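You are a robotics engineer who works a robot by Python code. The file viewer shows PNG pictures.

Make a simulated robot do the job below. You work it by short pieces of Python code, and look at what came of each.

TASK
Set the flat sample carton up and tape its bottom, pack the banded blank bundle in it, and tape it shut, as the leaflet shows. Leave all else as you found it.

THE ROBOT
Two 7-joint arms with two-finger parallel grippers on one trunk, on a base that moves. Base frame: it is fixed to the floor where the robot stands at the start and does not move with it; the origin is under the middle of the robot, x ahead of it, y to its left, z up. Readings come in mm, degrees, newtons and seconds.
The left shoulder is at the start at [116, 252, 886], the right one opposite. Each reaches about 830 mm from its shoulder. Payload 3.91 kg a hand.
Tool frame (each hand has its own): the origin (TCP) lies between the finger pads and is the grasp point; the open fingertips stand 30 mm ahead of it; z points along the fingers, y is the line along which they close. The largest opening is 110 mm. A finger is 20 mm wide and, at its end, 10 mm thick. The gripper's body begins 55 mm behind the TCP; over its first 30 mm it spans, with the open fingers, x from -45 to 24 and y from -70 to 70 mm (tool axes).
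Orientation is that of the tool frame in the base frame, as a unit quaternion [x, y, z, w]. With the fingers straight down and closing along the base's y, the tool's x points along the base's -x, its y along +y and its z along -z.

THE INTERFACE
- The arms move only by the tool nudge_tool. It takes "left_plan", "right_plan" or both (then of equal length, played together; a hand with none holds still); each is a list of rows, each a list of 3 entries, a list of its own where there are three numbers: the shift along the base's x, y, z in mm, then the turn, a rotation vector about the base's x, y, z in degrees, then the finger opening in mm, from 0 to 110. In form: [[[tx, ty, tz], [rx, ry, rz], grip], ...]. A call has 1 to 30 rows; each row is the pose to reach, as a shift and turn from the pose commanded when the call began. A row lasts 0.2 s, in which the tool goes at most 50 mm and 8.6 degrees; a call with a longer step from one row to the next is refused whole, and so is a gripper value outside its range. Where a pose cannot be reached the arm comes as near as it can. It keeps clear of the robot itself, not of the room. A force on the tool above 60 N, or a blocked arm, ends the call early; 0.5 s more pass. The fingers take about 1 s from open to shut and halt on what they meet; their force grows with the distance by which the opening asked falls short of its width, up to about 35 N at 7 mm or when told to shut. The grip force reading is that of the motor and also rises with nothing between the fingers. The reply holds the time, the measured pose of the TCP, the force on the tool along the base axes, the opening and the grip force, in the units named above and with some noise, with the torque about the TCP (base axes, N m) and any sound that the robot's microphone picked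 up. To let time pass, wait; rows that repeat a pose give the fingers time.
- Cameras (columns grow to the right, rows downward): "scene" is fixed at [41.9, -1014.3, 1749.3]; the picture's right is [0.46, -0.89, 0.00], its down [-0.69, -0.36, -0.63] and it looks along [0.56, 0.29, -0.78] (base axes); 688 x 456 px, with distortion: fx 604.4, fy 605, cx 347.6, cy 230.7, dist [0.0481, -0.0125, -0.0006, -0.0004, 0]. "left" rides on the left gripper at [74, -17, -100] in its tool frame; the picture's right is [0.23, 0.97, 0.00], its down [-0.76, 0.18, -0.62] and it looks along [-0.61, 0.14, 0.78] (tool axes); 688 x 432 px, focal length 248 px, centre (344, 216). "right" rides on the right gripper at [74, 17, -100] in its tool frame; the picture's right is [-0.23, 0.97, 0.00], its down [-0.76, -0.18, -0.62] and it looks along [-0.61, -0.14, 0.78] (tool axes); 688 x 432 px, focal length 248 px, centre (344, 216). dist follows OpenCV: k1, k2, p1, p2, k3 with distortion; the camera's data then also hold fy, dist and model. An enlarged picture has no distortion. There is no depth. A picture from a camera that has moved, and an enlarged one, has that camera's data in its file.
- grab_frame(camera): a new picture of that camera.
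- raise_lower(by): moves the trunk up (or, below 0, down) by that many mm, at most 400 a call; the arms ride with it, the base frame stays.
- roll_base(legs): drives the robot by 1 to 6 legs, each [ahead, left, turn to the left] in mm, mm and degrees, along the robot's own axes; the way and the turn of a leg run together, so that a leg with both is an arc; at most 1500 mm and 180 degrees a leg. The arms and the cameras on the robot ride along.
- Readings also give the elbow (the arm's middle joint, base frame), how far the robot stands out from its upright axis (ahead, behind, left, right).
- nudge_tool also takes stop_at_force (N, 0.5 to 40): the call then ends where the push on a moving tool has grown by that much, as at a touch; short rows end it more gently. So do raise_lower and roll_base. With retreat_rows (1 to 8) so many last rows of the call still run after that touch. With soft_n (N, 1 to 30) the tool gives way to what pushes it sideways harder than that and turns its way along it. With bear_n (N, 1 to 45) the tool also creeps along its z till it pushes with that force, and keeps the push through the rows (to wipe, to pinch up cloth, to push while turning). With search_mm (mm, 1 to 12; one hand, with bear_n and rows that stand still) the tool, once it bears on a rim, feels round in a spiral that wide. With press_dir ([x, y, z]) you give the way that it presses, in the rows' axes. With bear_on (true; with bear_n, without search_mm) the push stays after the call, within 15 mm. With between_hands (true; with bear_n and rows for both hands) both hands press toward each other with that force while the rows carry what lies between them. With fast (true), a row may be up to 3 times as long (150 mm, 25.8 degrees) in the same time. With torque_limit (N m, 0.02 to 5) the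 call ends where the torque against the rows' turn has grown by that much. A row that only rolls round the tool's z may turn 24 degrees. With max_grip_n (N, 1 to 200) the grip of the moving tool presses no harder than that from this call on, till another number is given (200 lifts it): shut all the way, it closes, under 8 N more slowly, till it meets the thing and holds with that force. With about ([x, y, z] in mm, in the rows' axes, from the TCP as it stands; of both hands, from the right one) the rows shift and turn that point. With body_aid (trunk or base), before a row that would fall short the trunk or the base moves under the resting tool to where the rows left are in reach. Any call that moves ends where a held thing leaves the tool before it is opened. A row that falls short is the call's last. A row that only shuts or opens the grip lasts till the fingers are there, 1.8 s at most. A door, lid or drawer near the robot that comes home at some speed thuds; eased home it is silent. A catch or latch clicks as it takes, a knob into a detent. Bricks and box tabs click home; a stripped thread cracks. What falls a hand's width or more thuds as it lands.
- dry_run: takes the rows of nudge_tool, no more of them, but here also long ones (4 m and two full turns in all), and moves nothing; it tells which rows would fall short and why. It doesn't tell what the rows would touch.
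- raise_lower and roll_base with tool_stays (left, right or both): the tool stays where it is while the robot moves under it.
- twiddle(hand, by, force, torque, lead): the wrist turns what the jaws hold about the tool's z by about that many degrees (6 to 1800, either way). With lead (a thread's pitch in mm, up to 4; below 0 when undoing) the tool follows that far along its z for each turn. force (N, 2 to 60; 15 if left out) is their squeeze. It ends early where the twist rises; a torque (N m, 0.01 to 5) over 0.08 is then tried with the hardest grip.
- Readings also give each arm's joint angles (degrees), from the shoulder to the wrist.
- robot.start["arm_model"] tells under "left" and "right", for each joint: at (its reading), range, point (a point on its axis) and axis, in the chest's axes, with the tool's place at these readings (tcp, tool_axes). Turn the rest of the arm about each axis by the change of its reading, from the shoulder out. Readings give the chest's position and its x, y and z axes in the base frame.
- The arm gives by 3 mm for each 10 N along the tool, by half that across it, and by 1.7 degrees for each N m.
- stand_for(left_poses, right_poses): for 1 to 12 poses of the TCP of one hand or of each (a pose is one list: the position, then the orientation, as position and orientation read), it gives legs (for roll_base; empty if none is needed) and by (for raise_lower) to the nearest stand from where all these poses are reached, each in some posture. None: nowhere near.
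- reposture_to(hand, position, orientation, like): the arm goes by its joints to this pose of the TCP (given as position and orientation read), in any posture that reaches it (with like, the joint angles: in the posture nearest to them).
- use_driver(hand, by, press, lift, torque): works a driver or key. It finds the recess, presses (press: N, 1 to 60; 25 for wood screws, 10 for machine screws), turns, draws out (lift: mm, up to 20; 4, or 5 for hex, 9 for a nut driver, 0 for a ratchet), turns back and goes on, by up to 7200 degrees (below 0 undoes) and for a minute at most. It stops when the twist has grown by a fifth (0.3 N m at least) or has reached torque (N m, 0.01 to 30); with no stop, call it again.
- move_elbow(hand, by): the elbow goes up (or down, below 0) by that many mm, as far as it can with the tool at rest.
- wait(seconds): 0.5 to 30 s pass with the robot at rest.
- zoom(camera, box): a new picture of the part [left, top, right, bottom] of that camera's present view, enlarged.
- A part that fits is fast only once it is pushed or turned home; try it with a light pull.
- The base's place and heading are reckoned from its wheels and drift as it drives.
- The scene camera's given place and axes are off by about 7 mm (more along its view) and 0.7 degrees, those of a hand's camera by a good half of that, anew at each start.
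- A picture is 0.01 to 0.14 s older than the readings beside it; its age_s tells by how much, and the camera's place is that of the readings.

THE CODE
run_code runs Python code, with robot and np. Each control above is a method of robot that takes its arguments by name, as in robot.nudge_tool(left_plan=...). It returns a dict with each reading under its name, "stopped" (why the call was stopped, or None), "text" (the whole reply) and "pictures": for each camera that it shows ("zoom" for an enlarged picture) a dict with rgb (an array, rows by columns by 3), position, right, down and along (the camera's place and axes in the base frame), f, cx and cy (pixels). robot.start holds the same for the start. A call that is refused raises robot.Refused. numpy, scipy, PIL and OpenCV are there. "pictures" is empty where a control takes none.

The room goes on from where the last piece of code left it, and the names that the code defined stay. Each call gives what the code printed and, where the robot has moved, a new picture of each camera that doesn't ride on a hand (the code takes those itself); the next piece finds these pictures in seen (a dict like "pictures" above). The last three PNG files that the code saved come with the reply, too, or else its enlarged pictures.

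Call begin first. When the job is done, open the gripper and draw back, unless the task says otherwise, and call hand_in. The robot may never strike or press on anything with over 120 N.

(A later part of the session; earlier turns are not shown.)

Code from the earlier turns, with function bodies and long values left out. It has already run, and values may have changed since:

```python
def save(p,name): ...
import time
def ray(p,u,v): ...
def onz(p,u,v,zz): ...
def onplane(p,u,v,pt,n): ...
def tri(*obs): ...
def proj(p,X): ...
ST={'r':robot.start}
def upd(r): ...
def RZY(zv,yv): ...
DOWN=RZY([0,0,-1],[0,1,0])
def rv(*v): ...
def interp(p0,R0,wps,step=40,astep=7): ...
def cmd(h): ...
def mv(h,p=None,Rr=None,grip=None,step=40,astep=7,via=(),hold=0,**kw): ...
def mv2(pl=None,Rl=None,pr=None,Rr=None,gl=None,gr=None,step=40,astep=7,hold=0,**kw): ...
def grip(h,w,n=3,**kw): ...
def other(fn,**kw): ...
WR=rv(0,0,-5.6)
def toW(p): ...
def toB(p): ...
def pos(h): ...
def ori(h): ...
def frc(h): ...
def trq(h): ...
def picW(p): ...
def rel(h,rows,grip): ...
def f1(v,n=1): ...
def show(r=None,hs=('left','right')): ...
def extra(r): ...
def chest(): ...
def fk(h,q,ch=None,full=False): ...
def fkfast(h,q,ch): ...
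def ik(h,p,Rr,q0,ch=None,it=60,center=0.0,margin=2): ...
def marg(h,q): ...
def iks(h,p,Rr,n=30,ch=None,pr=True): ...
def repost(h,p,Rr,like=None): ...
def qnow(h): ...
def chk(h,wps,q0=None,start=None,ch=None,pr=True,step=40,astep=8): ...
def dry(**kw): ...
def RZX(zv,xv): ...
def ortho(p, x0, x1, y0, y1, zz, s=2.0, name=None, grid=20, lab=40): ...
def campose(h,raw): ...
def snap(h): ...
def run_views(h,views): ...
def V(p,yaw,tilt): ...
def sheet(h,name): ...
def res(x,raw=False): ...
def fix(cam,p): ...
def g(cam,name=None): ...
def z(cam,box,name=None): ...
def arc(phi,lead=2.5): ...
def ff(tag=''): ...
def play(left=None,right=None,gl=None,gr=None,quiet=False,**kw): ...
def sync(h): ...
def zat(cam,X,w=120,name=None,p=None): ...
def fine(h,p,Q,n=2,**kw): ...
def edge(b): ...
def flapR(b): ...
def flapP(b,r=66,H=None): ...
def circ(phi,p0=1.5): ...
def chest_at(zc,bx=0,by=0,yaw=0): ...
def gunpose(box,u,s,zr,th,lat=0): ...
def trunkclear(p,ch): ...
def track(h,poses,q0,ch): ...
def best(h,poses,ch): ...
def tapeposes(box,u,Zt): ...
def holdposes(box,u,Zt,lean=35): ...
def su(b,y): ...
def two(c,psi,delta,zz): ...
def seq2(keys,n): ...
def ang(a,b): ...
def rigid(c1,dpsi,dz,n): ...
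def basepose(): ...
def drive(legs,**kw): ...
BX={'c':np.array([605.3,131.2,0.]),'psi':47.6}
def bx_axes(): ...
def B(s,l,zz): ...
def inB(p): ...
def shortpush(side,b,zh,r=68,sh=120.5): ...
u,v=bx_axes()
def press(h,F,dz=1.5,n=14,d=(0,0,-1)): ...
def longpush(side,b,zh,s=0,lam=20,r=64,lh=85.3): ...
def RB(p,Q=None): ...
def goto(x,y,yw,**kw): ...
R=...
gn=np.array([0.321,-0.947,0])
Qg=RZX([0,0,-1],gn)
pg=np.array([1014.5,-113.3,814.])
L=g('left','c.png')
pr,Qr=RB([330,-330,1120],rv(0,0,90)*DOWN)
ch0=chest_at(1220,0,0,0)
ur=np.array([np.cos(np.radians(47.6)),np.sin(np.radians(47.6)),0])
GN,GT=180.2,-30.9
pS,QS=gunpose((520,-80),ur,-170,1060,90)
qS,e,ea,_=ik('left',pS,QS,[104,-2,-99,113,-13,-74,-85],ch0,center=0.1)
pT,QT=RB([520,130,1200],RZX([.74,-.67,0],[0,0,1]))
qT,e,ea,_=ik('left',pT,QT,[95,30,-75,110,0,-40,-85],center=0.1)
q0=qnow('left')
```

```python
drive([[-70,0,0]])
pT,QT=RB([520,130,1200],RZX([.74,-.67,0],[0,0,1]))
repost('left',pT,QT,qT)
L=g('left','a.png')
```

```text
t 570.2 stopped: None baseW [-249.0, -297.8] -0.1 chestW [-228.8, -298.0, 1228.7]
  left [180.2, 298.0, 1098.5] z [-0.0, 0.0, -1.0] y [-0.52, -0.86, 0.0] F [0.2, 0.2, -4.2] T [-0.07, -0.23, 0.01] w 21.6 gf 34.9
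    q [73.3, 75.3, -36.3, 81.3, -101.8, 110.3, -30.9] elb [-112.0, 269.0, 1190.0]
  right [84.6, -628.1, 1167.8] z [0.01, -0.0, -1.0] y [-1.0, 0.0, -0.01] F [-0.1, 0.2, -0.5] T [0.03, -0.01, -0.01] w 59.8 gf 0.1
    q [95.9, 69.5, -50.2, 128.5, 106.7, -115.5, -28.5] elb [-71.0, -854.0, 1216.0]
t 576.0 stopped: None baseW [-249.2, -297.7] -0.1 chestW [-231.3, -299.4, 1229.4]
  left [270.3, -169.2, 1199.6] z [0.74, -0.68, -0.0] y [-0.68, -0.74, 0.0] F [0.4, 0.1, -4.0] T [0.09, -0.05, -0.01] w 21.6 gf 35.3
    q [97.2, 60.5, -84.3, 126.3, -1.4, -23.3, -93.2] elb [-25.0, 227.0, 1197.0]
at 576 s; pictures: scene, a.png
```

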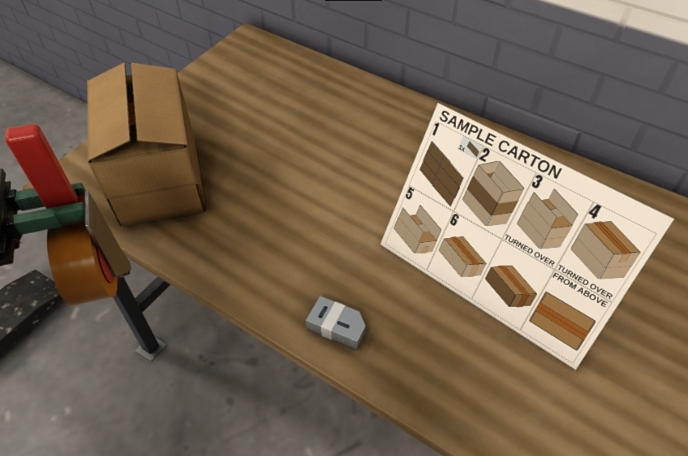

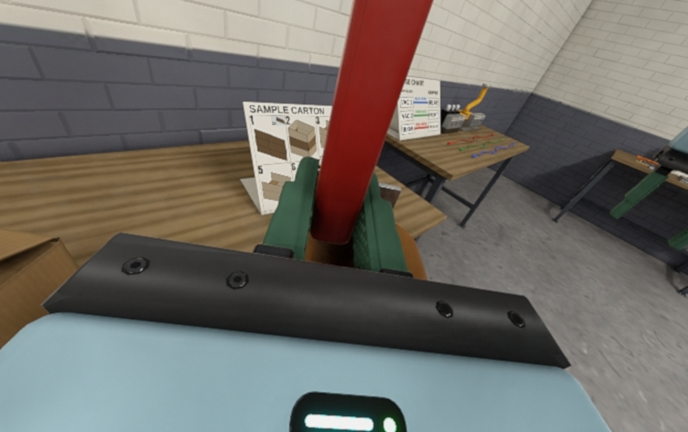

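```python
def gunpt(t,n,l):
    # point given in gun coords relative to roller centre -> world
    Q=ori('left');return pos('left')+Q.apply([-GN+n,-(-GT+t)*1.0*SY,GZ+l])
GZ=6.3
Q=ori('left');print(Q.as_matrix())
SY=1.0
RCw=pos('left')+Q.apply([-180.2,-30.9,6.3]);print(RCw)
def lookat(h,target,d,dist,xv):
    d=np.array(d,float);d/=np.linalg.norm(d);Q=RZX(d,xv);return np.array(target)-d*dist,Q
p1,Q1=lookat('right',RCw,[-0.3,0.9,-0.25],130,[0,0,1])
p1b,Q1b=lookat('right',RCw,[-0.3,0.9,-0.25],130,[0,0,-1])
p2,Q2=lookat('right',RCw,[0.5,0.8,-0.2],150,[0,0,1])
for p,Q_ in ((p1,Q1),(p1b,Q1b),(p2,Q2)): chk('right',[(p,Q_)])
```

```text
[[ 0.  -0.7  0.7]
 [-0.  -0.7 -0.7]
 [ 1.   0.  -0. ]]
[ 295.2 -150.2 1019.4]
   right [335.0, -270.0, 1052.0] q [86.0, 5.0, -61.0, 36.0, 133.0, -82.0, 91.0] err 0.0 0.0 elb [106.0, -555.0, 1125.0] worst 0.0 minmarg 3
   right [335.0, -270.0, 1052.0] q [83.0, 3.0, -51.0, 36.0, 122.0, -85.0, -87.0] err 0.0 0.0 elb [103.0, -548.0, 1114.0] worst 0.0 minmarg 6
   right [217.0, -275.0, 1050.0] q [95.0, 37.0, -103.0, 119.0, -15.0, -26.0, -87.0] err 0.0 0.0 elb [65.0, -727.0, 1163.0] worst 32.2 minmarg 2
at 576 s; pictures: none, as the robot has not moved
```

```python
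def gunpt(t,n,l): return pos('left')+ori('left').apply([-GN+n,GT-t,GZ+l])
mv('right',p1b+[-20,-120,0],Q1b,quiet=True);mv('right',p1b,Q1b,hold=2)
V1=g('right','a.png');V1z=zat('right',RCw,150,'b.png')
p3,Q3=lookat('right',RCw,[0.1,0.95,-0.2],130,[1,0,0])
q,w,m=chk('right',[(p3,Q3)])
if w<3:
    mv('right',p3,Q3,hold=2,quiet=True);V2z=zat('right',RCw,150,'c.png')
for V_ in (V1z,V2z):
    print([f1(proj(V_,gunpt(*a)),0) for a in ((0,0,25.5),(0,0,-25.5),(-25.9,11.5,25.5),(-25.9,11.5,-25.5))])
```

```text
t 580.4 stopped: None baseW [-249.2, -297.7] -0.1 chestW [-228.0, -298.8, 1228.7]
  right [335.5, -271.6, 1050.6] z [-0.31, 0.92, -0.26] y [-0.95, -0.32, 0.0] F [0.5, 0.9, 0.3] T [-0.01, 0.01, -0.01] w 59.8 gf 0.0
    q [83.1, 3.7, -50.3, 36.7, 121.5, -85.2, -86.9] elb [105.0, -550.0, 1111.0]
   right [282.0, -277.0, 1046.0] q [57.0, 17.0, -38.0, 89.0, 96.0, -56.0, -145.0] err 0.0 0.0 elb [20.0, -631.0, 995.0] worst 0.0 minmarg 27
[[274.0, 248.0], [403.0, 198.0], [404.0, 293.0], [519.0, 234.0]]
[[335.0, 127.0], [347.0, 283.0], [314.0, 262.0], [330.0, 396.0]]
at 584 s; pictures: scene, a.png, b.png, c.png
```

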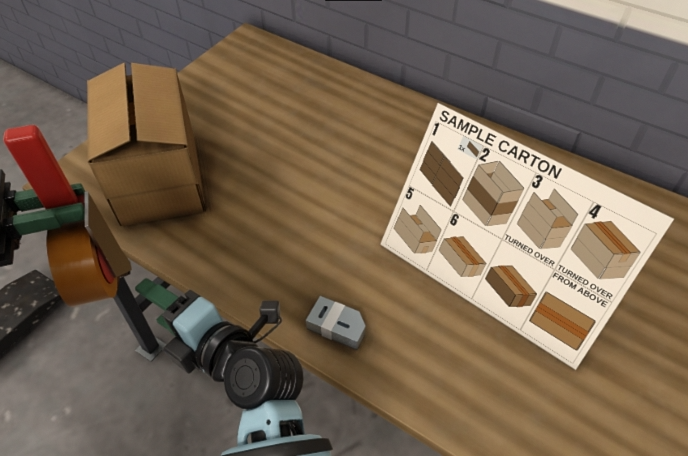

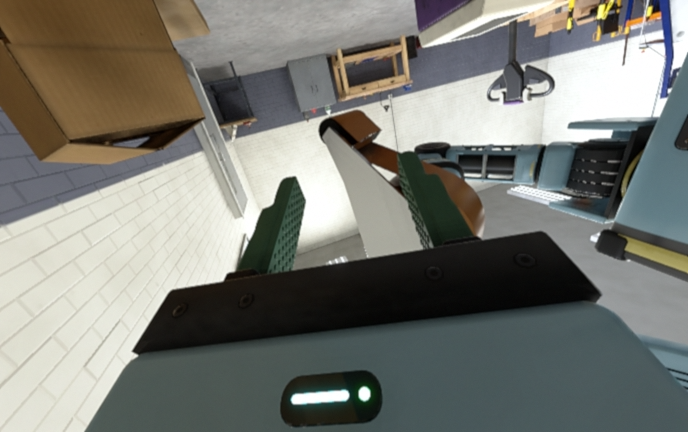

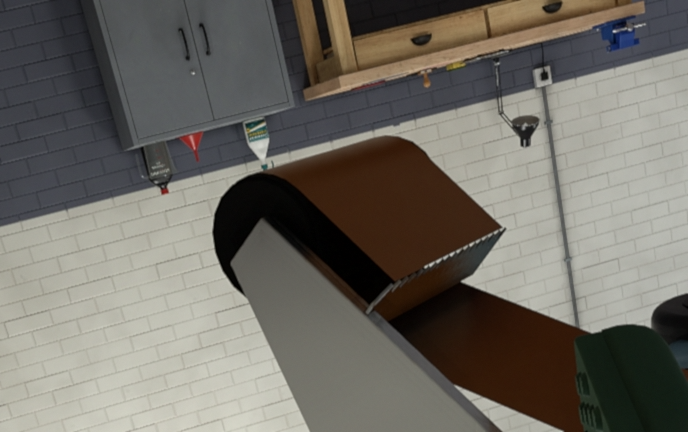

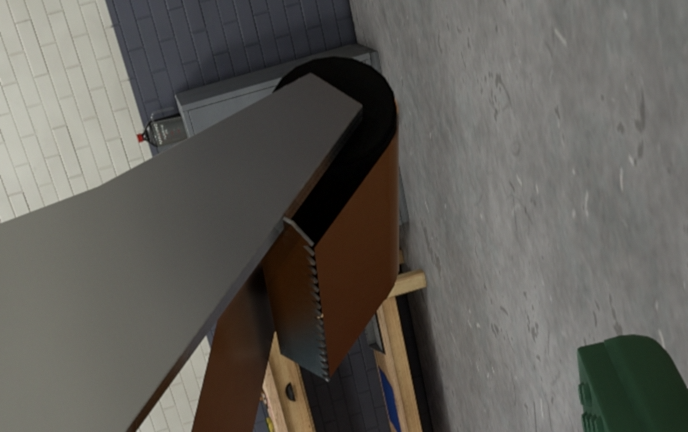

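```python
def intool(X): return ori('left').inv().apply(X-pos('left'))
b1,e1=tri((V1z,393,283),(V2z,313,246));b2,e2=tri((V1z,505,229),(V2z,329,380))
print(intool(b1),e1,intool(b2),e2,'model',[-GN+11.5,GT+25.9,GZ])
pr,Qr=RB([380,-260,1150],rv(0,0,45)*DOWN)
mv('right',pr,Qr,via=[(cmd('right')[0]+[0,-120,0],cmd('right')[1])],quiet=True)
pT,QT=RB([400,130,1230],RZX([.74,-.67,0],[0,0,1]));chk('left',[(pT,QT)])
pT,QT=RB([470,130,1240],RZX([.74,-.67,0],[0,0,1]));chk('left',[(pT,QT)])
mv('left',pT,QT,quiet=True)
goto(-100,210,0);goto(90,210,0)
R=g('right','a.png')
```

```text
[-169.9   -9.8   28.2] [0.7, 0.7] [-169.8   -9.2  -20.8] [0.5, 0.5] model [-168.7, -5.0, 6.3]
   left [151.0, -168.0, 1230.0] q [100.0, 71.0, -82.0, 142.0, 9.0, -23.0, -99.0] err 28.6 6.3 elb [-73.0, 257.0, 1214.0] worst 47.5 minmarg 2
   left [221.0, -169.0, 1240.0] q [105.0, 65.0, -85.0, 137.0, 7.0, -30.0, -96.0] err 0.0 0.0 elb [-43.0, 242.0, 1223.0] worst 0.0 minmarg 7
t 595.0 stopped: None baseW [-92.6, 207.6] -0.5 chestW [-78.9, 213.9, 1228.5]
  left [372.8, 343.6, 1242.3] z [0.74, -0.67, 0.0] y [-0.67, -0.74, -0.0] F [-0.6, -0.5, -4.8] T [0.1, -0.06, 0.04] w 21.6 gf 34.8
    q [105.2, 65.3, -85.4, 137.1, 7.8, -30.2, -95.8] elb [109.0, 753.0, 1223.0]
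  right [280.7, -48.6, 1151.4] z [0.0, 0.0, -1.0] y [-0.7, 0.71, -0.0] F [0.3, 0.4, 0.2] T [0.01, 0.0, -0.04] w 59.8 gf 0.1
    q [103.6, 56.1, -64.9, 122.1, 101.8, -110.1, 22.9] elb [144.0, -303.0, 1230.0]
t 597.1 stopped: None baseW [92.6, 214.3] -0.1 chestW [104.9, 216.7, 1229.1]
  left [556.6, 347.6, 1242.2] z [0.74, -0.67, 0.0] y [-0.67, -0.74, -0.0] F [0.3, 0.4, -3.4] T [0.09, -0.07, -0.01] w 21.6 gf 35.5
    q [105.2, 65.3, -85.4, 137.1, 7.8, -30.2, -95.8] elb [294.0, 757.0, 1223.0]
  right [466.8, -43.8, 1151.0] z [0.0, 0.0, -1.0] y [-0.7, 0.71, -0.0] F [-0.7, -0.4, 1.0] T [0.01, -0.04, 0.0] w 59.8 gf 0.1
    q [103.6, 56.1, -64.9, 122.1, 101.8, -110.1, 22.9] elb [333.0, -300.0, 1232.0]
at 597 s; pictures: scene, a.png
```

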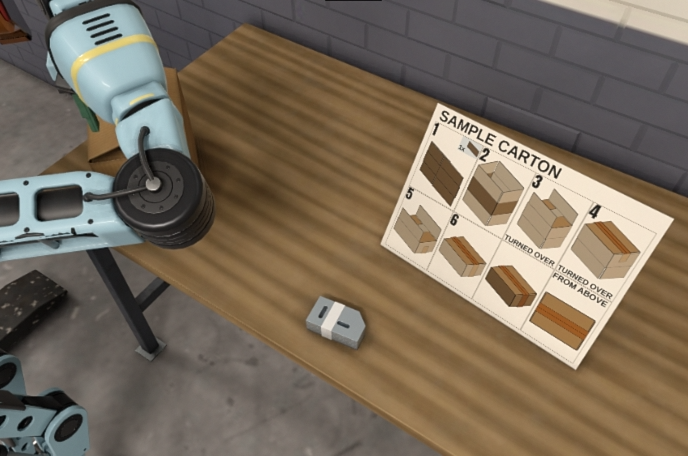

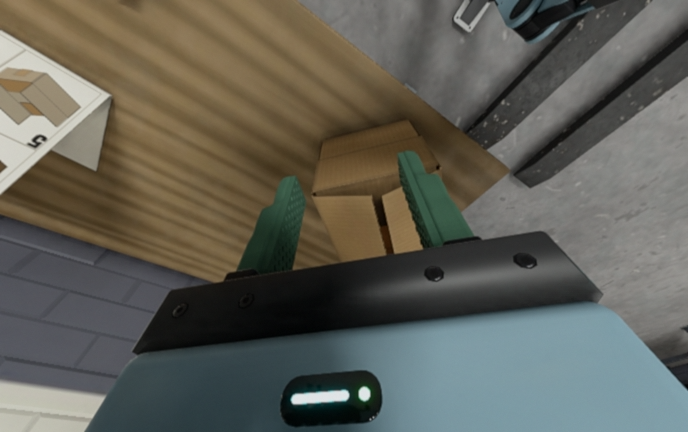

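```python
GN,GT,GZ=181.,-35.4,4.5
Qv=RZX([0,0,-1],v)
chk('right',[(B(0,40,1150),Qv)])
mv('right',B(0,30,1150),Qv,grip=110,hold=2,quiet=True);Ra=g('right','a.png')
def orthoB(p,zz,name,s=2.5,ext=(170,130)):
    u,v=bx_axes();q=dict(p);Rm=np.array([u,-v,[0,0,1]])
    q['position']=Rm@(p['position']-BX['c'])
    for k in ('right','down','along'): q[k]=Rm@p[k]
    return ortho(q,-ext[0],ext[0],-ext[1],ext[1],zz,s,name,grid=10,lab=20)
orthoB(Ra,968,'b.png');
```

```text
right [635.0, 104.0, 1150.0] q [118.0, 21.0, -90.0, 75.0, 100.0, -97.0, -83.0] err 0.0 0.0 elb [436.0, -128.0, 1295.0] worst 0.0 minmarg 6
at 601 s; pictures: scene, a.png, b.png
```

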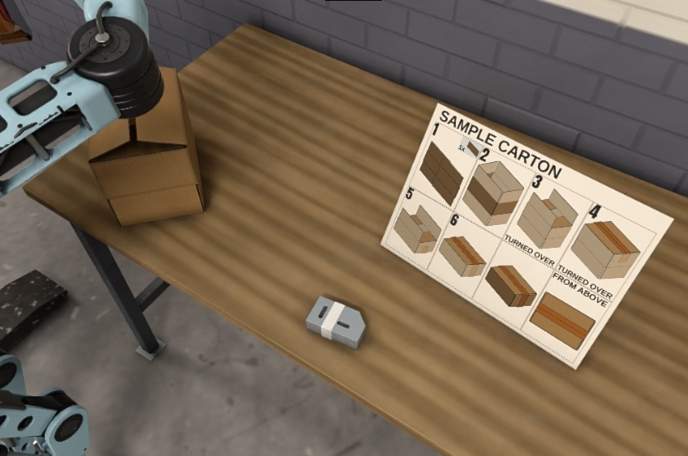

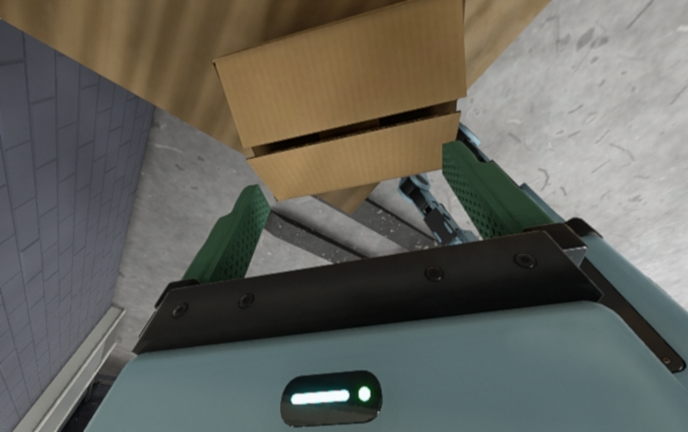

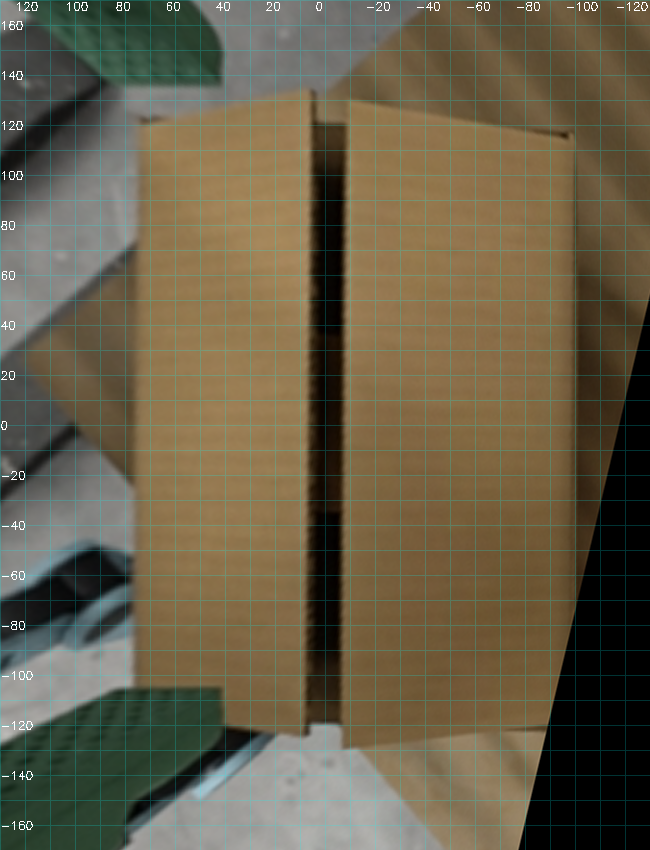

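```python
BX['c']=B(0,12.5,0);BX['psi']=47.15;u,v=bx_axes();print(BX)
def gunpose(box,u,s,zr,th,lat=0):
    u=np.array([u[0],u[1],0.]);Z=np.array([0,0,1.]);th=np.radians(th)
    n=-np.cos(th)*u+np.sin(th)*Z;t=np.sin(th)*u+np.cos(th)*Z;zz=np.cross(u,Z)
    c=np.array([box[0],box[1],0])+s*u+zr*Z+(lat-GZ)*zz
    return c+GN*n+GT*t,RZX(zz,n)
def spheres(h,q,ch,gun=False):
    P_,M_,pts,_=fkfast(h,q,ch);S=[]
    for f in (0,.33,.66): S.append((*(pts[1]+(pts[3]-pts[1])*f),58))
    S.append((*pts[3],72))
    for f in (.25,.5,.75): S.append((*(pts[3]+(pts[5]-pts[3])*f),62))
    S.append((*pts[5],62))
    cy=-17 if h=='left' else 17
    for loc,r_ in (([0,0,-130],48),([-10,40,-78],40),([-10,-40,-78],40),([78,cy,-108],30),([0,0,-20],25),([0,0,15],16)): S.append((*(P_+M_@loc),r_))
    if gun:
        for loc,r_ in (([100,0,5],20),([60,0,5],20),([-75,22,5],56),([-130,-5,5],35),([-181,-35,5],27)): S.append((*(P_+M_@loc),r_))
    return np.array(S)
def clear(S1,S2): return (np.linalg.norm(S1[:,None,:3]-S2[None,:,:3],axis=2)-S1[:,None,3]-S2[None,:,3]).min()
def holdpose(box,u,Zt,s,l,lean=35,yawd=0):
    u3=np.array([u[0],u[1],0.]);vv=np.cross(u3,[0,0,1.]);la=np.radians(lean);yd=np.radians(yawd)
    out=vv*np.cos(yd)+u3*np.sin(yd)
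    zd=-np.sin(la)*out-np.cos(la)*np.array([0,0,1.]);Q=RZX(zd,out)
    return np.array([box[0],box[1],Zt])+s*u3+l*vv-30*zd-9.3*Q.apply([1,0,0]),Q
def evalstand(psi,bx,by,zc,Zt,verbose=False):
    uu=(np.cos(np.radians(psi)),np.sin(np.radians(psi)));ch=chest_at(zc)
    G=[gunpose((bx,by),uu,*a) for a in ((-150,Zt-45,95),(-121,Zt+12,95),(-50,Zt+12,95),(0,Zt+12,115),(60,Zt+12,135),(121,Zt+12,155),(133,Zt-65,160),(133,Zt-65,125))]
    q=np.array([104,10,-99,113,-13,-60,-85.]);qs=[];ml=99;tc=999
    for i,(p,Q) in enumerate(G):
        q,e,ea,pts=ik('left',p,Q,q,ch,it=40 if i==0 else 16,center=0.1 if i==0 else 0.05)
        if e+3*ea>4: return None
        qs.append(q);ml=min(ml,marg('left',q));tc=min(tc,trunkclear(pts[5],ch),trunkclear((pts[3]+pts[5])/2,ch))
    SL=[spheres('left',q,ch,True) for q in qs];res_=[]
    for (s_,l_,yd),idx in (((55,0,25),(0,1,2)),((0,60,0),(2,3,4,5,6,7))):
        p,Q=holdpose((bx,by),uu,Zt,s_,l_,35,yd)
        q,e,ea,pts=ik('right',p,Q,[95,35,-75,70,100,-90,-85],ch,it=30,center=0.05)
        if e+3*ea>4: return None
        SR=spheres('right',q,ch);res_.append((round(min(clear(SL[i],SR) for i in idx)),round(marg('right',q)),round(q[3])))
    return round(ml),round(tc),res_
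t0=time.time()
for psi in (10,20,30,40,47):
    for bx in (440,490,540):
        for by in (-120,-60,0,60):
            r_=evalstand(psi,bx,by,1210,968)
            if r_ and r_[0]>=6: print(psi,bx,by,r_)
print(time.time()-t0)
```

```text
{'c': array([614.5, 122.8,   0. ]), 'psi': 47.15}
20 440 -120 (11, 82, [(54, 21, 78), (18, 34, 100)])
30 440 -120 (14, 66, [(32, 17, 74), (18, 28, 92)])
30 490 -120 (21, 112, [(1, 12, 54), (18, 24, 78)])
30 490 -60 (11, 112, [(12, 14, 47), (18, 27, 77)])
40 440 -120 (16, 54, [(7, 13, 70), (18, 22, 85)])
40 440 -60 (9, 54, [(20, 14, 64), (18, 24, 85)])
40 490 -120 (20, 100, [(-37, 8, 49), (18, 18, 69)])
40 490 -60 (15, 100, [(-32, 9, 40), (18, 21, 68)])
40 490 0 (7, 100, [(-48, 8, 19), (18, 23, 65)])
47 440 -120 (11, 49, [(-18, 10, 68), (18, 18, 81)])
47 440 -60 (11, 49, [(-9, 11, 62), (18, 21, 79)])
47 490 -120 (15, 95, [(-56, 5, 47), (18, 14, 63)])
47 490 -60 (18, 95, [(-58, 6, 36), (18, 17, 61)])
3.149928092956543
at 601 s; pictures: none, as the robot has not moved
```

```python
for Zt,zcs in ((968,(1160,1230)),(889,(1100,1180))):
  print('Zt',Zt)
  for zc in zcs:
    for psi in (20,25,30):
        for bx in (440,470):
            for by in (-200,-160,-120):
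                r_=evalstand(psi,bx,by,zc,Zt)
                if r_ and r_[0]>=14 and r_[2][0][0]>25: print(zc,psi,bx,by,r_)
```

```text
Zt 968
1160 20 440 -160 (15, 51, [(38, 16, 83), (18, 28, 102)])
1160 25 470 -120 (14, 68, [(32, 14, 70), (18, 25, 92)])
1230 25 440 -160 (20, 84, [(38, 18, 75), (18, 30, 93)])
1230 30 440 -160 (18, 77, [(26, 16, 73), (18, 27, 90)])
1230 30 440 -120 (15, 77, [(38, 18, 71), (18, 29, 91)])
Zt 889
1100 20 440 -160 (14, 42, [(43, 18, 87), (18, 30, 105)])
1180 25 440 -200 (16, 88, [(36, 19, 77), (18, 31, 93)])
1180 25 440 -160 (20, 88, [(46, 21, 77), (18, 33, 95)])
1180 30 440 -160 (18, 80, [(36, 19, 75), (18, 30, 91)])
1180 30 440 -120 (16, 80, [(43, 20, 74), (18, 31, 92)])
1180 30 470 -120 (19, 107, [(30, 17, 63), (18, 29, 84)])
at 601 s; pictures: none, as the robot has not moved
```

```python
pr,Qr=RB([430,-230,1150],RZX([0,0,-1],[.44,-.9,0]));mv('right',pr,Qr,quiet=True)
goto(145,103,21)
mv('right',B(0,10,1150),RZX([0,0,-1],v),grip=110,hold=2);Ra=g('right','a.png')
orthoB(Ra,968,'b.png');
```

```text
t 604.9 stopped: None baseW [143.3, 103.4] 21.6 chestW [158.2, 112.0, 1228.6]
  left [528.9, 399.9, 1242.2] z [0.94, -0.34, 0.0] y [-0.34, -0.94, -0.0] F [-0.0, 0.2, -4.6] T [0.05, -0.01, -0.02] w 21.6 gf 34.7
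    q [105.5, 65.3, -85.4, 137.2, 8.0, -30.3, -95.9] elb [132.0, 683.0, 1222.0]
  right [626.2, 46.9, 1148.4] z [0.0, -0.0, -1.0] y [-0.68, -0.74, 0.0] F [-0.7, 0.5, -0.5] T [-0.01, -0.03, 0.03] w 109.7 gf 0.1
    q [113.9, 49.4, -79.3, 111.5, 101.4, -103.6, -51.8] elb [575.0, -246.0, 1261.0]
t 605.8 stopped: None baseW [143.2, 103.4] 21.7 chestW [158.0, 111.5, 1228.6]
  right [619.7, 116.1, 1149.9] z [-0.0, -0.0, -1.0] y [-0.68, -0.73, 0.0] F [0.5, 0.7, -1.0] T [-0.01, -0.01, 0.01] w 109.7 gf 0.0
    q [113.5, 37.6, -79.5, 104.8, 100.1, -103.0, -46.3] elb [592.0, -179.0, 1267.0]
at 606 s; pictures: scene, a.png, b.png
```

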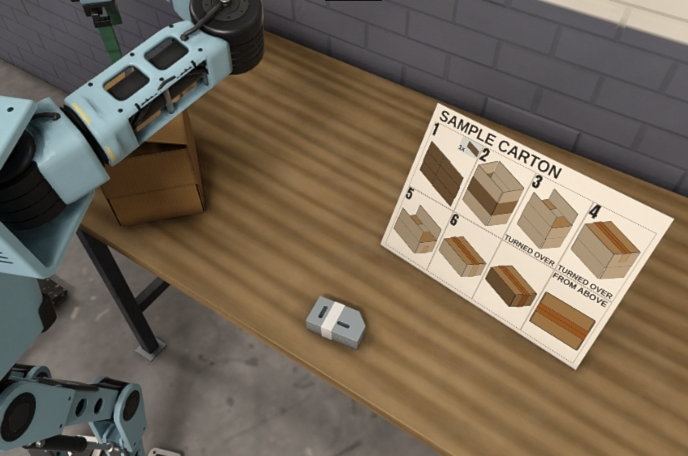

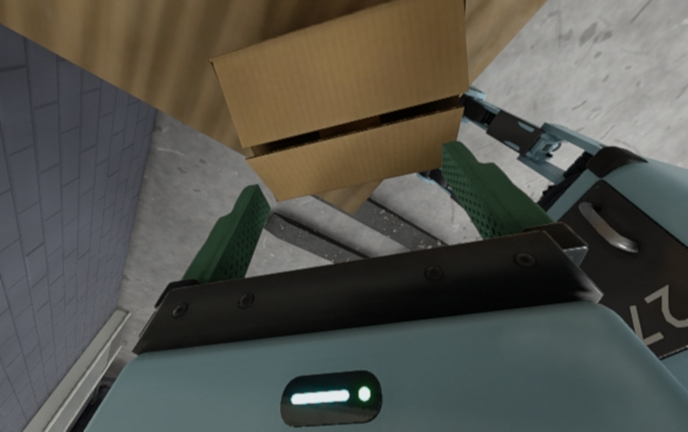

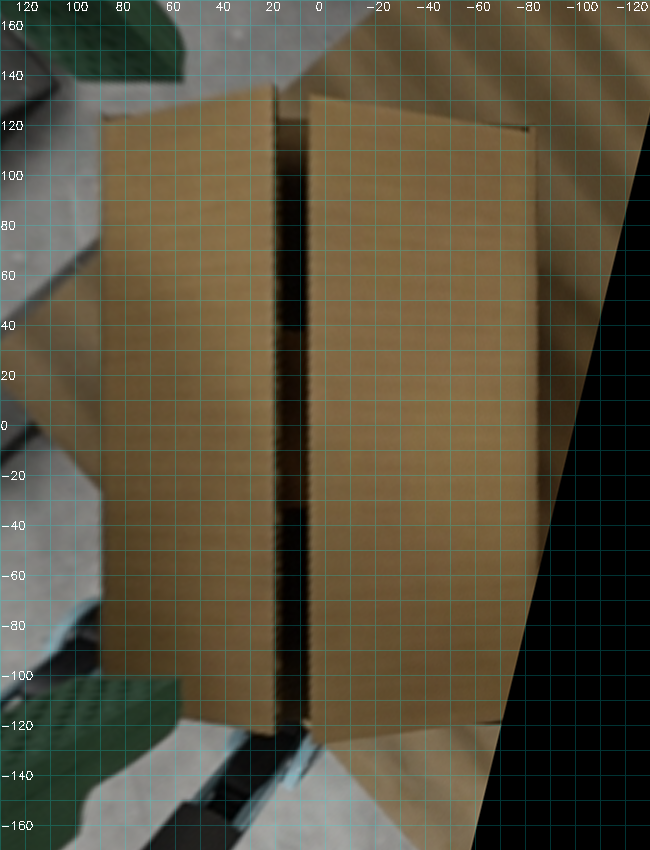

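```python
BX['c']=B(2,-2.5,0);u,v=bx_axes();ZTOP=968.
def HP(s,l,dz=0,lean=35,yd=25): return holdpose(BX['c'],u,ZTOP+dz,s,l,lean,yd)
def GP(s,zr,th,lat=0): return gunpose(BX['c'],u,s,ZTOP+zr,th,lat)
chk('right',[HP(55,0,55),HP(55,0,0)])
mv('right',*HP(55,0,60),grip=56,quiet=True,step=25);sync('right')
mv('right',*HP(55,0,42),quiet=True,step=10,hold=1)
for dz in (25,12,4):
    mv('right',*HP(55,0,dz),quiet=True,step=5,hold=1);ff(dz)
press('right',13)
print(inB(pos('right')),inB(HP(55,0,0)[0]))
R=g('right','a.png')
wps=[GP(-230,100,95,-60),GP(-190,20,95),GP(-150,-45,95)]
chk('left',wps);dry(left=wps);show()
```

```text
right [661.0, 163.0, 1053.0] q [99.0, 29.0, -81.0, 72.0, 118.0, -98.0, -95.0] err 0.0 0.0 elb [601.0, -131.0, 1192.0] worst 0.0 minmarg 16
   right [661.0, 163.0, 998.0] q [95.0, 29.0, -83.0, 70.0, 115.0, -94.0, -99.0] err 0.0 0.0 elb [598.0, -129.0, 1167.0] worst 0.0 minmarg 16
25 L [527.9, 401.3, 1242.5] [0.1, -0.4, -4.2] R [660.0, 163.6, 1025.2] [-0.7, 0.2, 1.3] 
12 L [527.9, 401.2, 1242.4] [-0.0, 0.2, -3.2] R [659.3, 163.0, 1012.5] [-1.0, -0.3, 2.5] 
4 L [527.8, 401.1, 1242.4] [0.3, -0.9, -3.4] R [659.6, 163.7, 1005.6] [-0.4, -0.7, 4.8] 
press L [527.4, 400.3, 1242.3] [0.1, -0.9, -4.9] R [658.4, 163.3, 999.5] [-1.8, -2.2, 13.9] 
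[ 57.6   7.1 999.5] [ 59.1   8.7 997.9]
   left [397.0, -13.0, 1251.0] q [99.0, -12.0, -82.0, 136.0, 4.0, -84.0, -97.0] err 0.0 0.0 elb [415.0, 374.0, 1188.0] worst 42.9 minmarg 2
   left [468.0, -25.0, 1171.0] q [92.0, -7.0, -93.0, 124.0, -9.0, -67.0, -92.0] err 0.0 0.0 elb [403.0, 403.0, 1143.0] worst 42.9 minmarg 2
   left [495.0, 5.0, 1106.0] q [85.0, 1.0, -99.0, 121.0, -20.0, -57.0, -89.0] err 0.0 0.0 elb [381.0, 442.0, 1100.0] worst 42.9 minmarg 2
left hand would fall short: row 1, 2 (row 1: joint 4 at its end (1 is at the shoulder); short by 358.0 mm and 19.0 degrees; another posture of the arm reaches the last pose; with body_aid the robot looks for a place from which the rows are in reach)
t 614.9 stopped: None baseW [143.2, 103.5] 21.7 chestW [157.7, 109.9, 1227.8]
  left [527.4, 400.3, 1242.3] z [0.94, -0.35, 0.0] y [-0.35, -0.94, -0.0] F [0.1, -0.9, -4.9] T [0.1, -0.02, 0.01] w 21.6 gf 35.0
    q [105.6, 65.3, -85.4, 137.2, 8.1, -30.3, -96.0] elb [129.0, 683.0, 1222.0]
  right [658.4, 163.3, 999.5] z [-0.55, 0.18, -0.82] y [-0.31, -0.95, 0.0] F [-1.8, -2.2, 13.9] T [-0.09, 0.16, -0.02] w 56.5 gf 0.2
    q [92.1, 28.3, -77.8, 70.6, 111.3, -96.5, -97.4] elb [595.0, -129.0, 1154.0]
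at 615 s; pictures: scene, a.png
```

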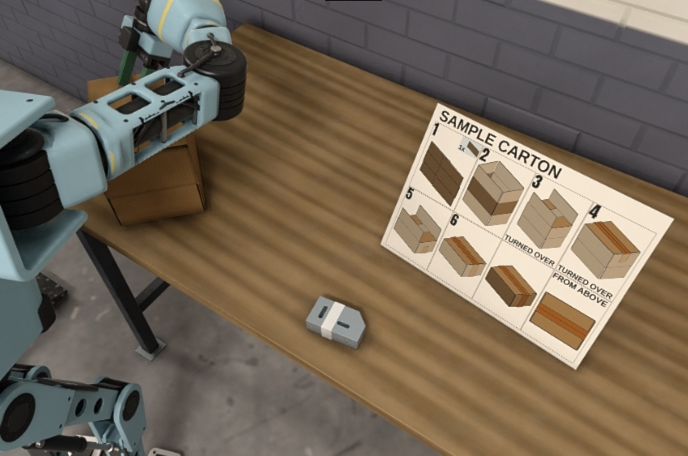

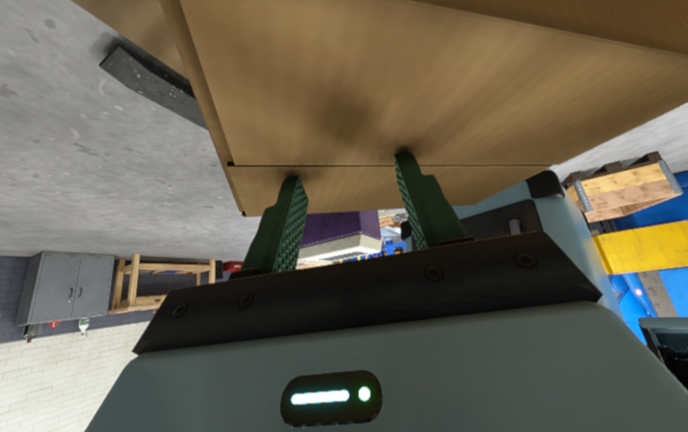

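```python
def chk2(wps,h='left',gun=True):
    p0,R0=cmd(h);q=qnow(h);ch=chest();o='right' if h=='left' else 'left';SO=spheres(o,qnow(o),ch,o=='left' and gun)
    for wp in wps:
        cl=999;w=0;m=99
        for p,Q in interp(p0,R0,[wp],25,6):
            q,e,ea,pts=ik(h,p,Q,q,ch,it=16,center=0.02);w=max(w,e+3*ea);m=min(m,marg(h,q));cl=min(cl,clear(spheres(h,q,ch,gun and h=='left'),SO))
        p0,R0=wp;print('  ',f1(p0,0),f1(q,0),'err',round(w,1),'marg',round(m),'clear',round(cl))
wps=[GP(100,90,95,-170),GP(-10,90,95,-90),GP(-90,80,95,-30),GP(-160,50,95),GP(-160,-45,95)]
chk2(wps);dry(left=wps);
```

```text
[541.0, 304.0, 1241.0] [107.0, 53.0, -88.0, 129.0, 13.0, -12.0, -96.0] err 0.0 marg 9 clear 127
   [525.0, 169.0, 1241.0] [103.0, 31.0, -84.0, 134.0, 8.0, -39.0, -93.0] err 0.0 marg 10 clear 86
   [514.0, 69.0, 1231.0] [102.0, 11.0, -85.0, 129.0, 4.0, -54.0, -92.0] err 0.0 marg 11 clear 58
   [489.0, -3.0, 1201.0] [97.0, -3.0, -89.0, 125.0, -3.0, -63.0, -92.0] err 0.0 marg 15 clear -3
   [489.0, -3.0, 1106.0] [85.0, -1.0, -99.0, 121.0, -20.0, -59.0, -89.0] err 0.0 marg 19 clear 10
every row is in reach
at 615 s; pictures: scene
```

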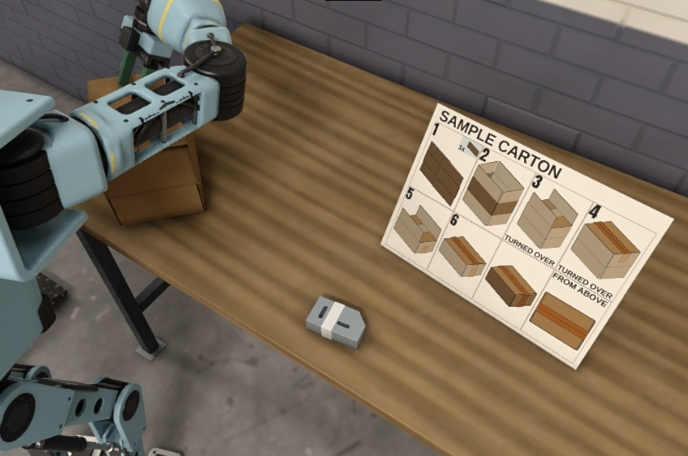

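```python
wps=[GP(100,90,95,-170),GP(-10,80,95,-100),GP(-90,60,98,-60),GP(-148,30,98,-45),GP(-148,-45,95,-40),GP(-146,-45,92)]
chk2(wps)
r=mv('left',*wps[3],via=wps[:3],step=25,quiet=True,hold=1);ff()
sync('left')
r=mv('left',*wps[5],via=wps[4:5],step=10,hold=2);ff()
print(inB(gunpt(0,0,0)))
a=z('scene',[80,120,230,240],'a.png');R=g('right','b.png')
```

```text
[541.0, 304.0, 1241.0] [107.0, 53.0, -88.0, 129.0, 13.0, -12.0, -96.0] err 0.0 marg 9 clear 127
   [517.0, 175.0, 1231.0] [101.0, 32.0, -84.0, 135.0, 7.0, -39.0, -94.0] err 0.0 marg 9 clear 91
   [499.0, 97.0, 1212.0] [97.0, 17.0, -85.0, 134.0, 1.0, -53.0, -92.0] err 0.0 marg 8 clear 85
   [470.0, 44.0, 1182.0] [92.0, 6.0, -90.0, 134.0, -6.0, -63.0, -92.0] err 0.0 marg 9 clear 47
   [468.0, 33.0, 1106.0] [82.0, 6.0, -99.0, 129.0, -21.0, -59.0, -93.0] err 0.0 marg 11 clear 54
   [492.0, 1.0, 1105.0] [83.0, 0.0, -98.0, 121.0, -20.0, -57.0, -94.0] err 0.0 marg 19 clear 48
 L [467.3, 47.6, 1182.4] [-0.3, -0.3, -4.6] R [658.4, 163.4, 999.5] [-1.2, -1.6, 13.3] 
t 622.7 stopped: None baseW [143.2, 103.5] 21.7 chestW [157.8, 109.7, 1227.8]
  left [491.9, -1.2, 1106.1] z [0.73, -0.68, 0.0] y [-0.68, -0.73, 0.03] F [0.3, -0.9, -4.1] T [0.1, -0.01, 0.02] w 21.6 gf 34.6
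    q [84.8, -0.4, -99.0, 120.7, -20.7, -57.9, -92.2] elb [380.0, 434.0, 1098.0]
 L [491.9, -1.2, 1106.1] [0.3, -0.9, -4.1] R [658.4, 163.4, 999.5] [-1.5, -2.3, 12.3] 
[-146.6    2.   924.1]
at 623 s; pictures: scene, a.png, b.png
```

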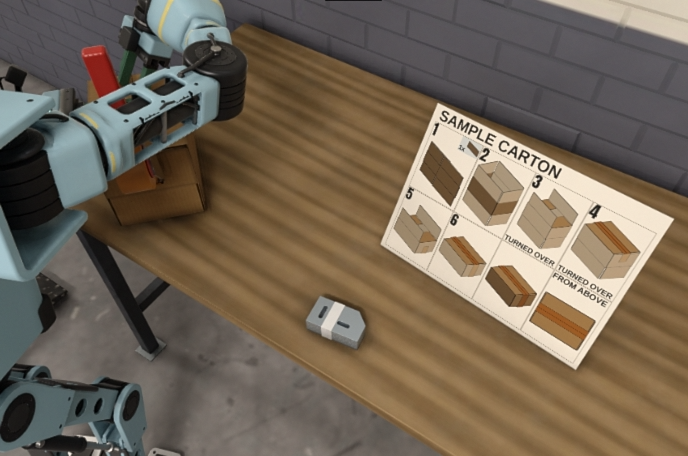

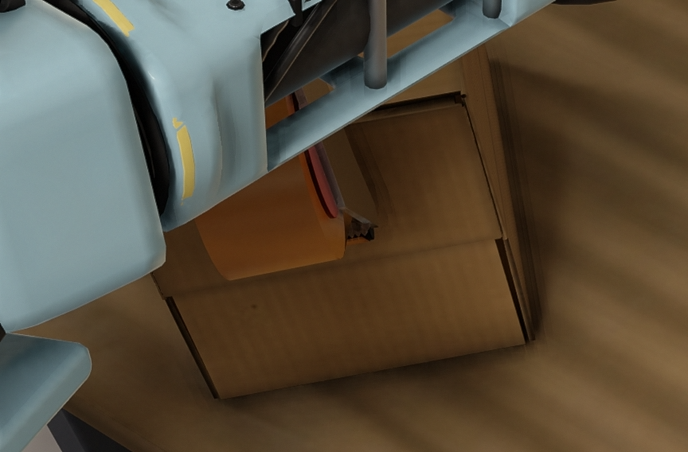

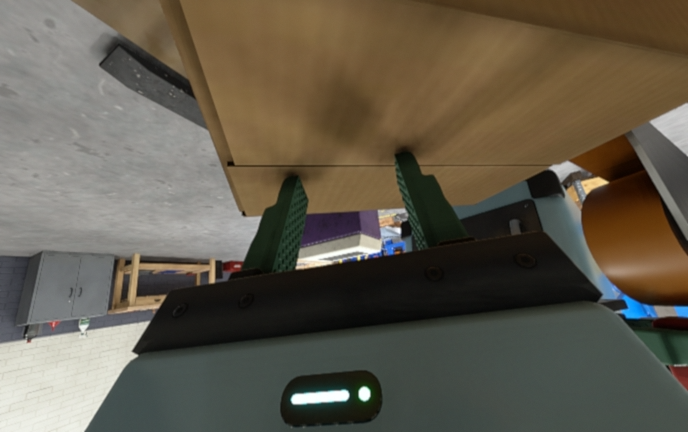

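```python
r=upd(robot.wait(seconds=2));print([l for l in r['text'].split('\n') if 'force' in l or 'torque' in l])
FB=frc('left').copy();TB=trq('left').copy()
def vB(x): return np.array([x@u,x@v,x[2]])
GS={}
def gstep(s,zr,th,lat=-1.5,hold=3,step=3,tag='',**kw):
    r=mv('left',*GP(s,zr,th,lat),step=step,astep=2.5,hold=hold,quiet=True,**kw);GS['k']=(s,zr,th,lat)
    rc=inB(gunpt(0,0,0))-[0,0,ZTOP];F=vB(frc('left')-FB)
    print(tag,'cmd',f1([s,zr,th]),'roller',f1(rc),'F',f1(F),'Tv',round(float(trq('left')@v),2),'w',r['left_width'],'RF',f1(vB(frc('right'))),r['stopped'] or '');extra(r)
    return F
for s_ in (-139,-136,-134,-132.5,-131,-129.5,-128,-126.5,-125):
    F=gstep(s_,-45,92)
    if F[0]<-3.8: break
a=z('scene',[90,130,220,230],'a.png')
```

```text
['left_wrist_force: [1.1, -0.1, -4.4]', 'left_mean force: [0.27, 0.1, -3.94]', 'left_torque: [0.12, -0.06, 0.0]', 'left_grip_force: 35.2', 'right_wrist_force: [-1.3, -1.0, 13.0]', 'right_mean force: [-1.63, -1.32, 12.87]', 'right_torque: [-0.02, 0.22, 0.01]', 'right_grip_force: 0.0']
 cmd [-139.0, -45.0, 92.0] roller [-139.2, -0.6, -43.3] F [-1.3, -1.6, 0.1] Tv 0.07 w 21.6 RF [-3.1, 0.2, 13.4] 
 cmd [-136.0, -45.0, 92.0] roller [-136.7, -1.4, -43.8] F [-1.4, -0.6, -0.1] Tv 0.09 w 21.6 RF [-2.2, 0.6, 12.9] 
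 cmd [-134.0, -45.0, 92.0] roller [-135.2, -2.1, -43.4] F [-0.7, -0.3, 0.8] Tv 0.04 w 21.6 RF [-1.5, -0.3, 13.4] 
 cmd [-132.5, -45.0, 92.0] roller [-133.1, -0.5, -42.3] F [-1.7, -0.6, 0.6] Tv -0.05 w 21.6 RF [-1.8, -1.0, 12.8] 
 cmd [-131.0, -45.0, 92.0] roller [-134.1, -1.4, -43.7] F [-3.0, -0.8, -0.7] Tv -0.34 w 21.6 RF [-1.6, -0.1, 13.3] 
 cmd [-129.5, -45.0, 92.0] roller [-133.1, -1.6, -44.2] F [-4.3, -0.4, 0.0] Tv -0.44 w 21.6 RF [-0.7, -0.5, 12.7]
at 631 s; pictures: scene, a.png
```

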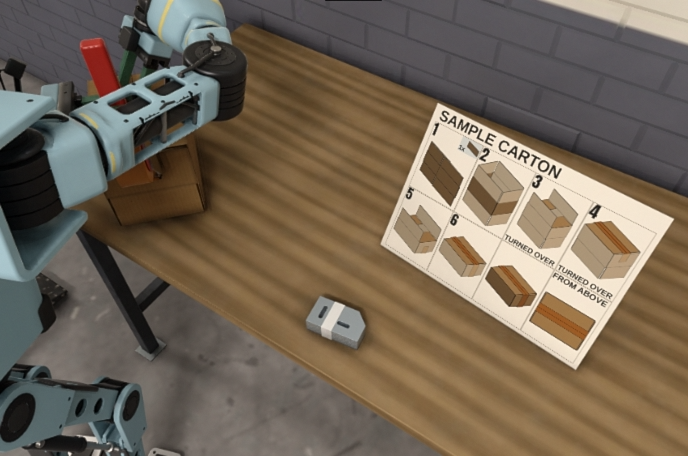

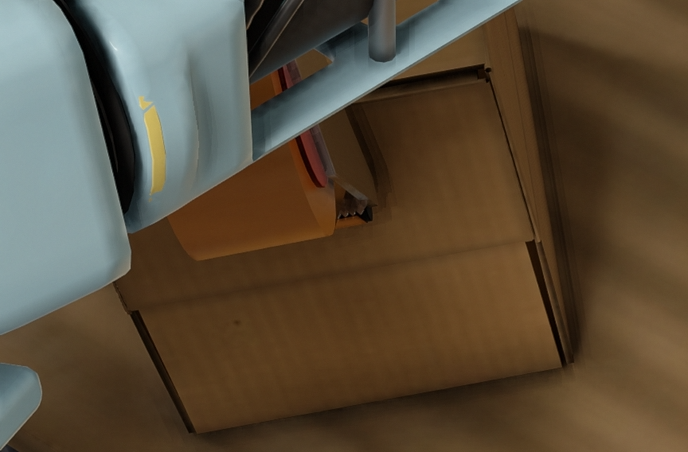

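```python
def mfrc(h):
    r=ST['r'];k=h+'_mean force'
    return WR.inv().apply(r[k] if k in r else r[h+'_wrist_force'])
FB=WR.inv().apply([0.27,0.1,-3.94])
def gstep(s,zr,th,lat=-1.5,hold=3,step=3,tag='',**kw):
    r=mv('left',*GP(s,zr,th,lat),step=step,astep=2.5,hold=hold,quiet=True,**kw);GS['k']=(s,zr,th,lat)
    rc=inB(gunpt(0,0,0))-[0,0,ZTOP];F=vB(mfrc('left')-FB)
    print(tag,'cmd',f1([s,zr,th]),'roller',f1(rc),'F',f1(F),'T',f1(vB(trq('left')),2),'w',r['left_width'],'RF',f1(vB(mfrc('right'))),r['stopped'] or '')
    for l in r['text'].split('\n'):
        if 'mean force' not in l and l.strip() and not l.startswith(('clock','left_','right_','trunk travel','robot x','stands out','chest ','left joints allow','right joints allow')): print('   >>',l)
    return F
gstep(-128,-45,92);gstep(-126.5,-45,92,hold=6)
for zr in (-41,-35,-25): gstep(-126.5,zr,92,step=2)
a=z('scene',[90,130,220,230],'a.png')
```

```text
cmd [-128.0, -45.0, 92.0] roller [-132.9, -1.8, -43.6] F [-4.2, -0.3, -0.3] T [0.06, -0.55, -0.05] w 21.6 RF [-0.8, 0.1, 12.6] 
 cmd [-126.5, -45.0, 92.0] roller [-132.9, -2.0, -43.8] F [-3.9, -0.5, 0.1] T [0.07, -0.56, -0.04] w 21.6 RF [-0.9, -0.0, 12.6] 
   >> heard: rip
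 cmd [-126.5, -41.0, 92.0] roller [-132.9, -0.7, -40.8] F [-4.2, -0.2, -0.4] T [0.04, -0.65, -0.09] w 21.6 RF [-0.5, -0.1, 12.5] 
   >> heard: rip
 cmd [-126.5, -35.0, 92.0] roller [-132.1, -0.9, -34.8] F [-4.2, -0.3, -0.2] T [0.09, -0.66, -0.02] w 21.6 RF [-0.4, 0.0, 12.4] 
 cmd [-126.5, -25.0, 92.0] roller [-132.1, -0.4, -23.8] F [-5.4, 0.1, -0.3] T [0.08, -0.71, -0.12] w 21.6 RF [-0.6, -0.0, 12.3]
at 637 s; pictures: scene, a.png
```

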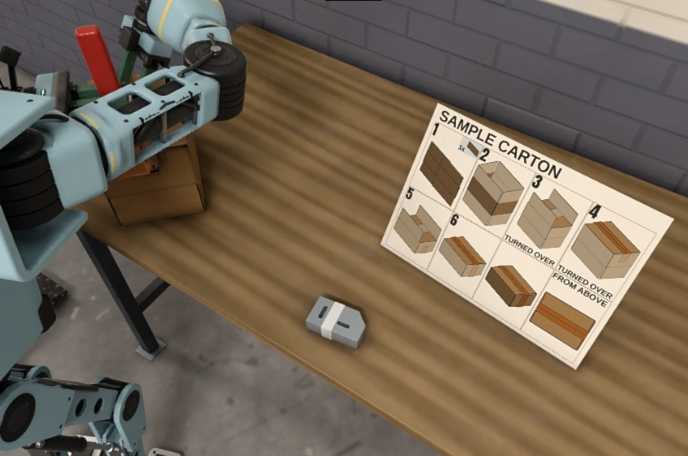

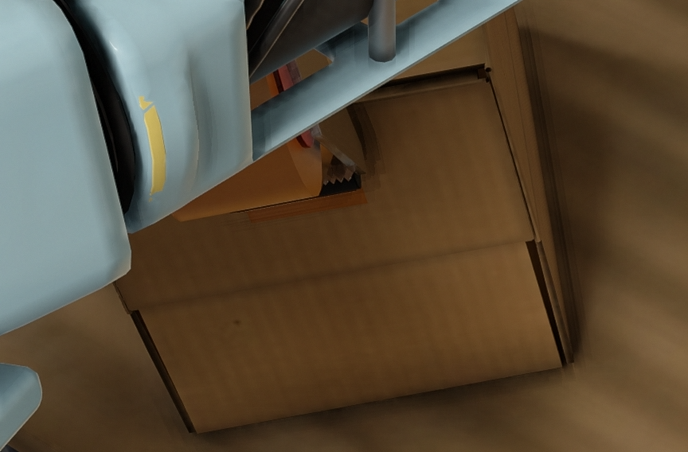

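```python
for k in ((-126.5,-14),(-126.5,-4),(-126.3,0),(-125.6,3.5),(-124.5,6),(-123,7.7),(-121,9),(-118,9.5),(-113,9.5),(-105,9.5)):
    F=gstep(k[0],k[1],92,step=2,hold=2)
    if np.linalg.norm(F)>14: break
a=z('scene',[90,130,220,230],'a.png');R=g('right','b.png');c=z('right',[480,100,640,200],'c.png')
```

```text
cmd [-126.5, -14.0, 92.0] roller [-133.5, -1.2, -13.2] F [-3.6, -0.4, -0.8] T [0.06, -0.6, -0.06] w 21.6 RF [-0.5, 0.5, 12.1] 
   >> heard: rip
 cmd [-126.5, -4.0, 92.0] roller [-131.1, -1.4, -1.5] F [-3.8, -0.3, 1.0] T [0.02, -0.53, -0.08] w 21.6 RF [0.1, -0.2, 12.7] 
 cmd [-126.3, 0.0, 92.0] roller [-128.9, -0.5, 1.5] F [-2.7, -0.1, 1.8] T [-0.05, -0.3, -0.03] w 21.6 RF [-0.8, 0.2, 13.0] 
 cmd [-125.6, 3.5, 92.0] roller [-125.9, -0.0, 4.7] F [-2.1, -0.4, 0.1] T [0.02, -0.13, 0.0] w 21.6 RF [-1.0, 0.0, 12.6] 
 cmd [-124.5, 6.0, 92.0] roller [-122.8, 0.9, 8.9] F [-0.6, -0.1, 0.4] T [0.04, 0.05, 0.03] w 21.6 RF [-1.1, 0.4, 12.8] 
 cmd [-123.0, 7.7, 92.0] roller [-123.2, -1.0, 9.0] F [0.0, -0.3, -0.1] T [0.05, 0.08, -0.02] w 21.6 RF [-1.1, 0.0, 12.4] 
 cmd [-121.0, 9.0, 92.0] roller [-121.9, -0.2, 11.2] F [-0.2, -0.5, -0.1] T [0.03, 0.1, 0.01] w 21.6 RF [-1.5, 0.4, 12.5] 
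 cmd [-118.0, 9.5, 92.0] roller [-119.9, -0.7, 10.3] F [-0.1, -0.4, -0.3] T [0.0, 0.06, 0.01] w 21.6 RF [-1.8, 0.2, 12.7] 
 cmd [-113.0, 9.5, 92.0] roller [-113.1, -1.5, 10.3] F [-0.1, -0.0, -0.3] T [0.02, 0.08, -0.02] w 21.6 RF [-1.6, 0.1, 12.8] 
 cmd [-105.0, 9.5, 92.0] roller [-106.1, 0.1, 11.0] F [-0.3, -0.2, 1.0] T [0.03, 0.08, 0.0] w 21.6 RF [-1.2, -0.1, 13.1]
at 648 s; pictures: scene, a.png, b.png, c.png
```

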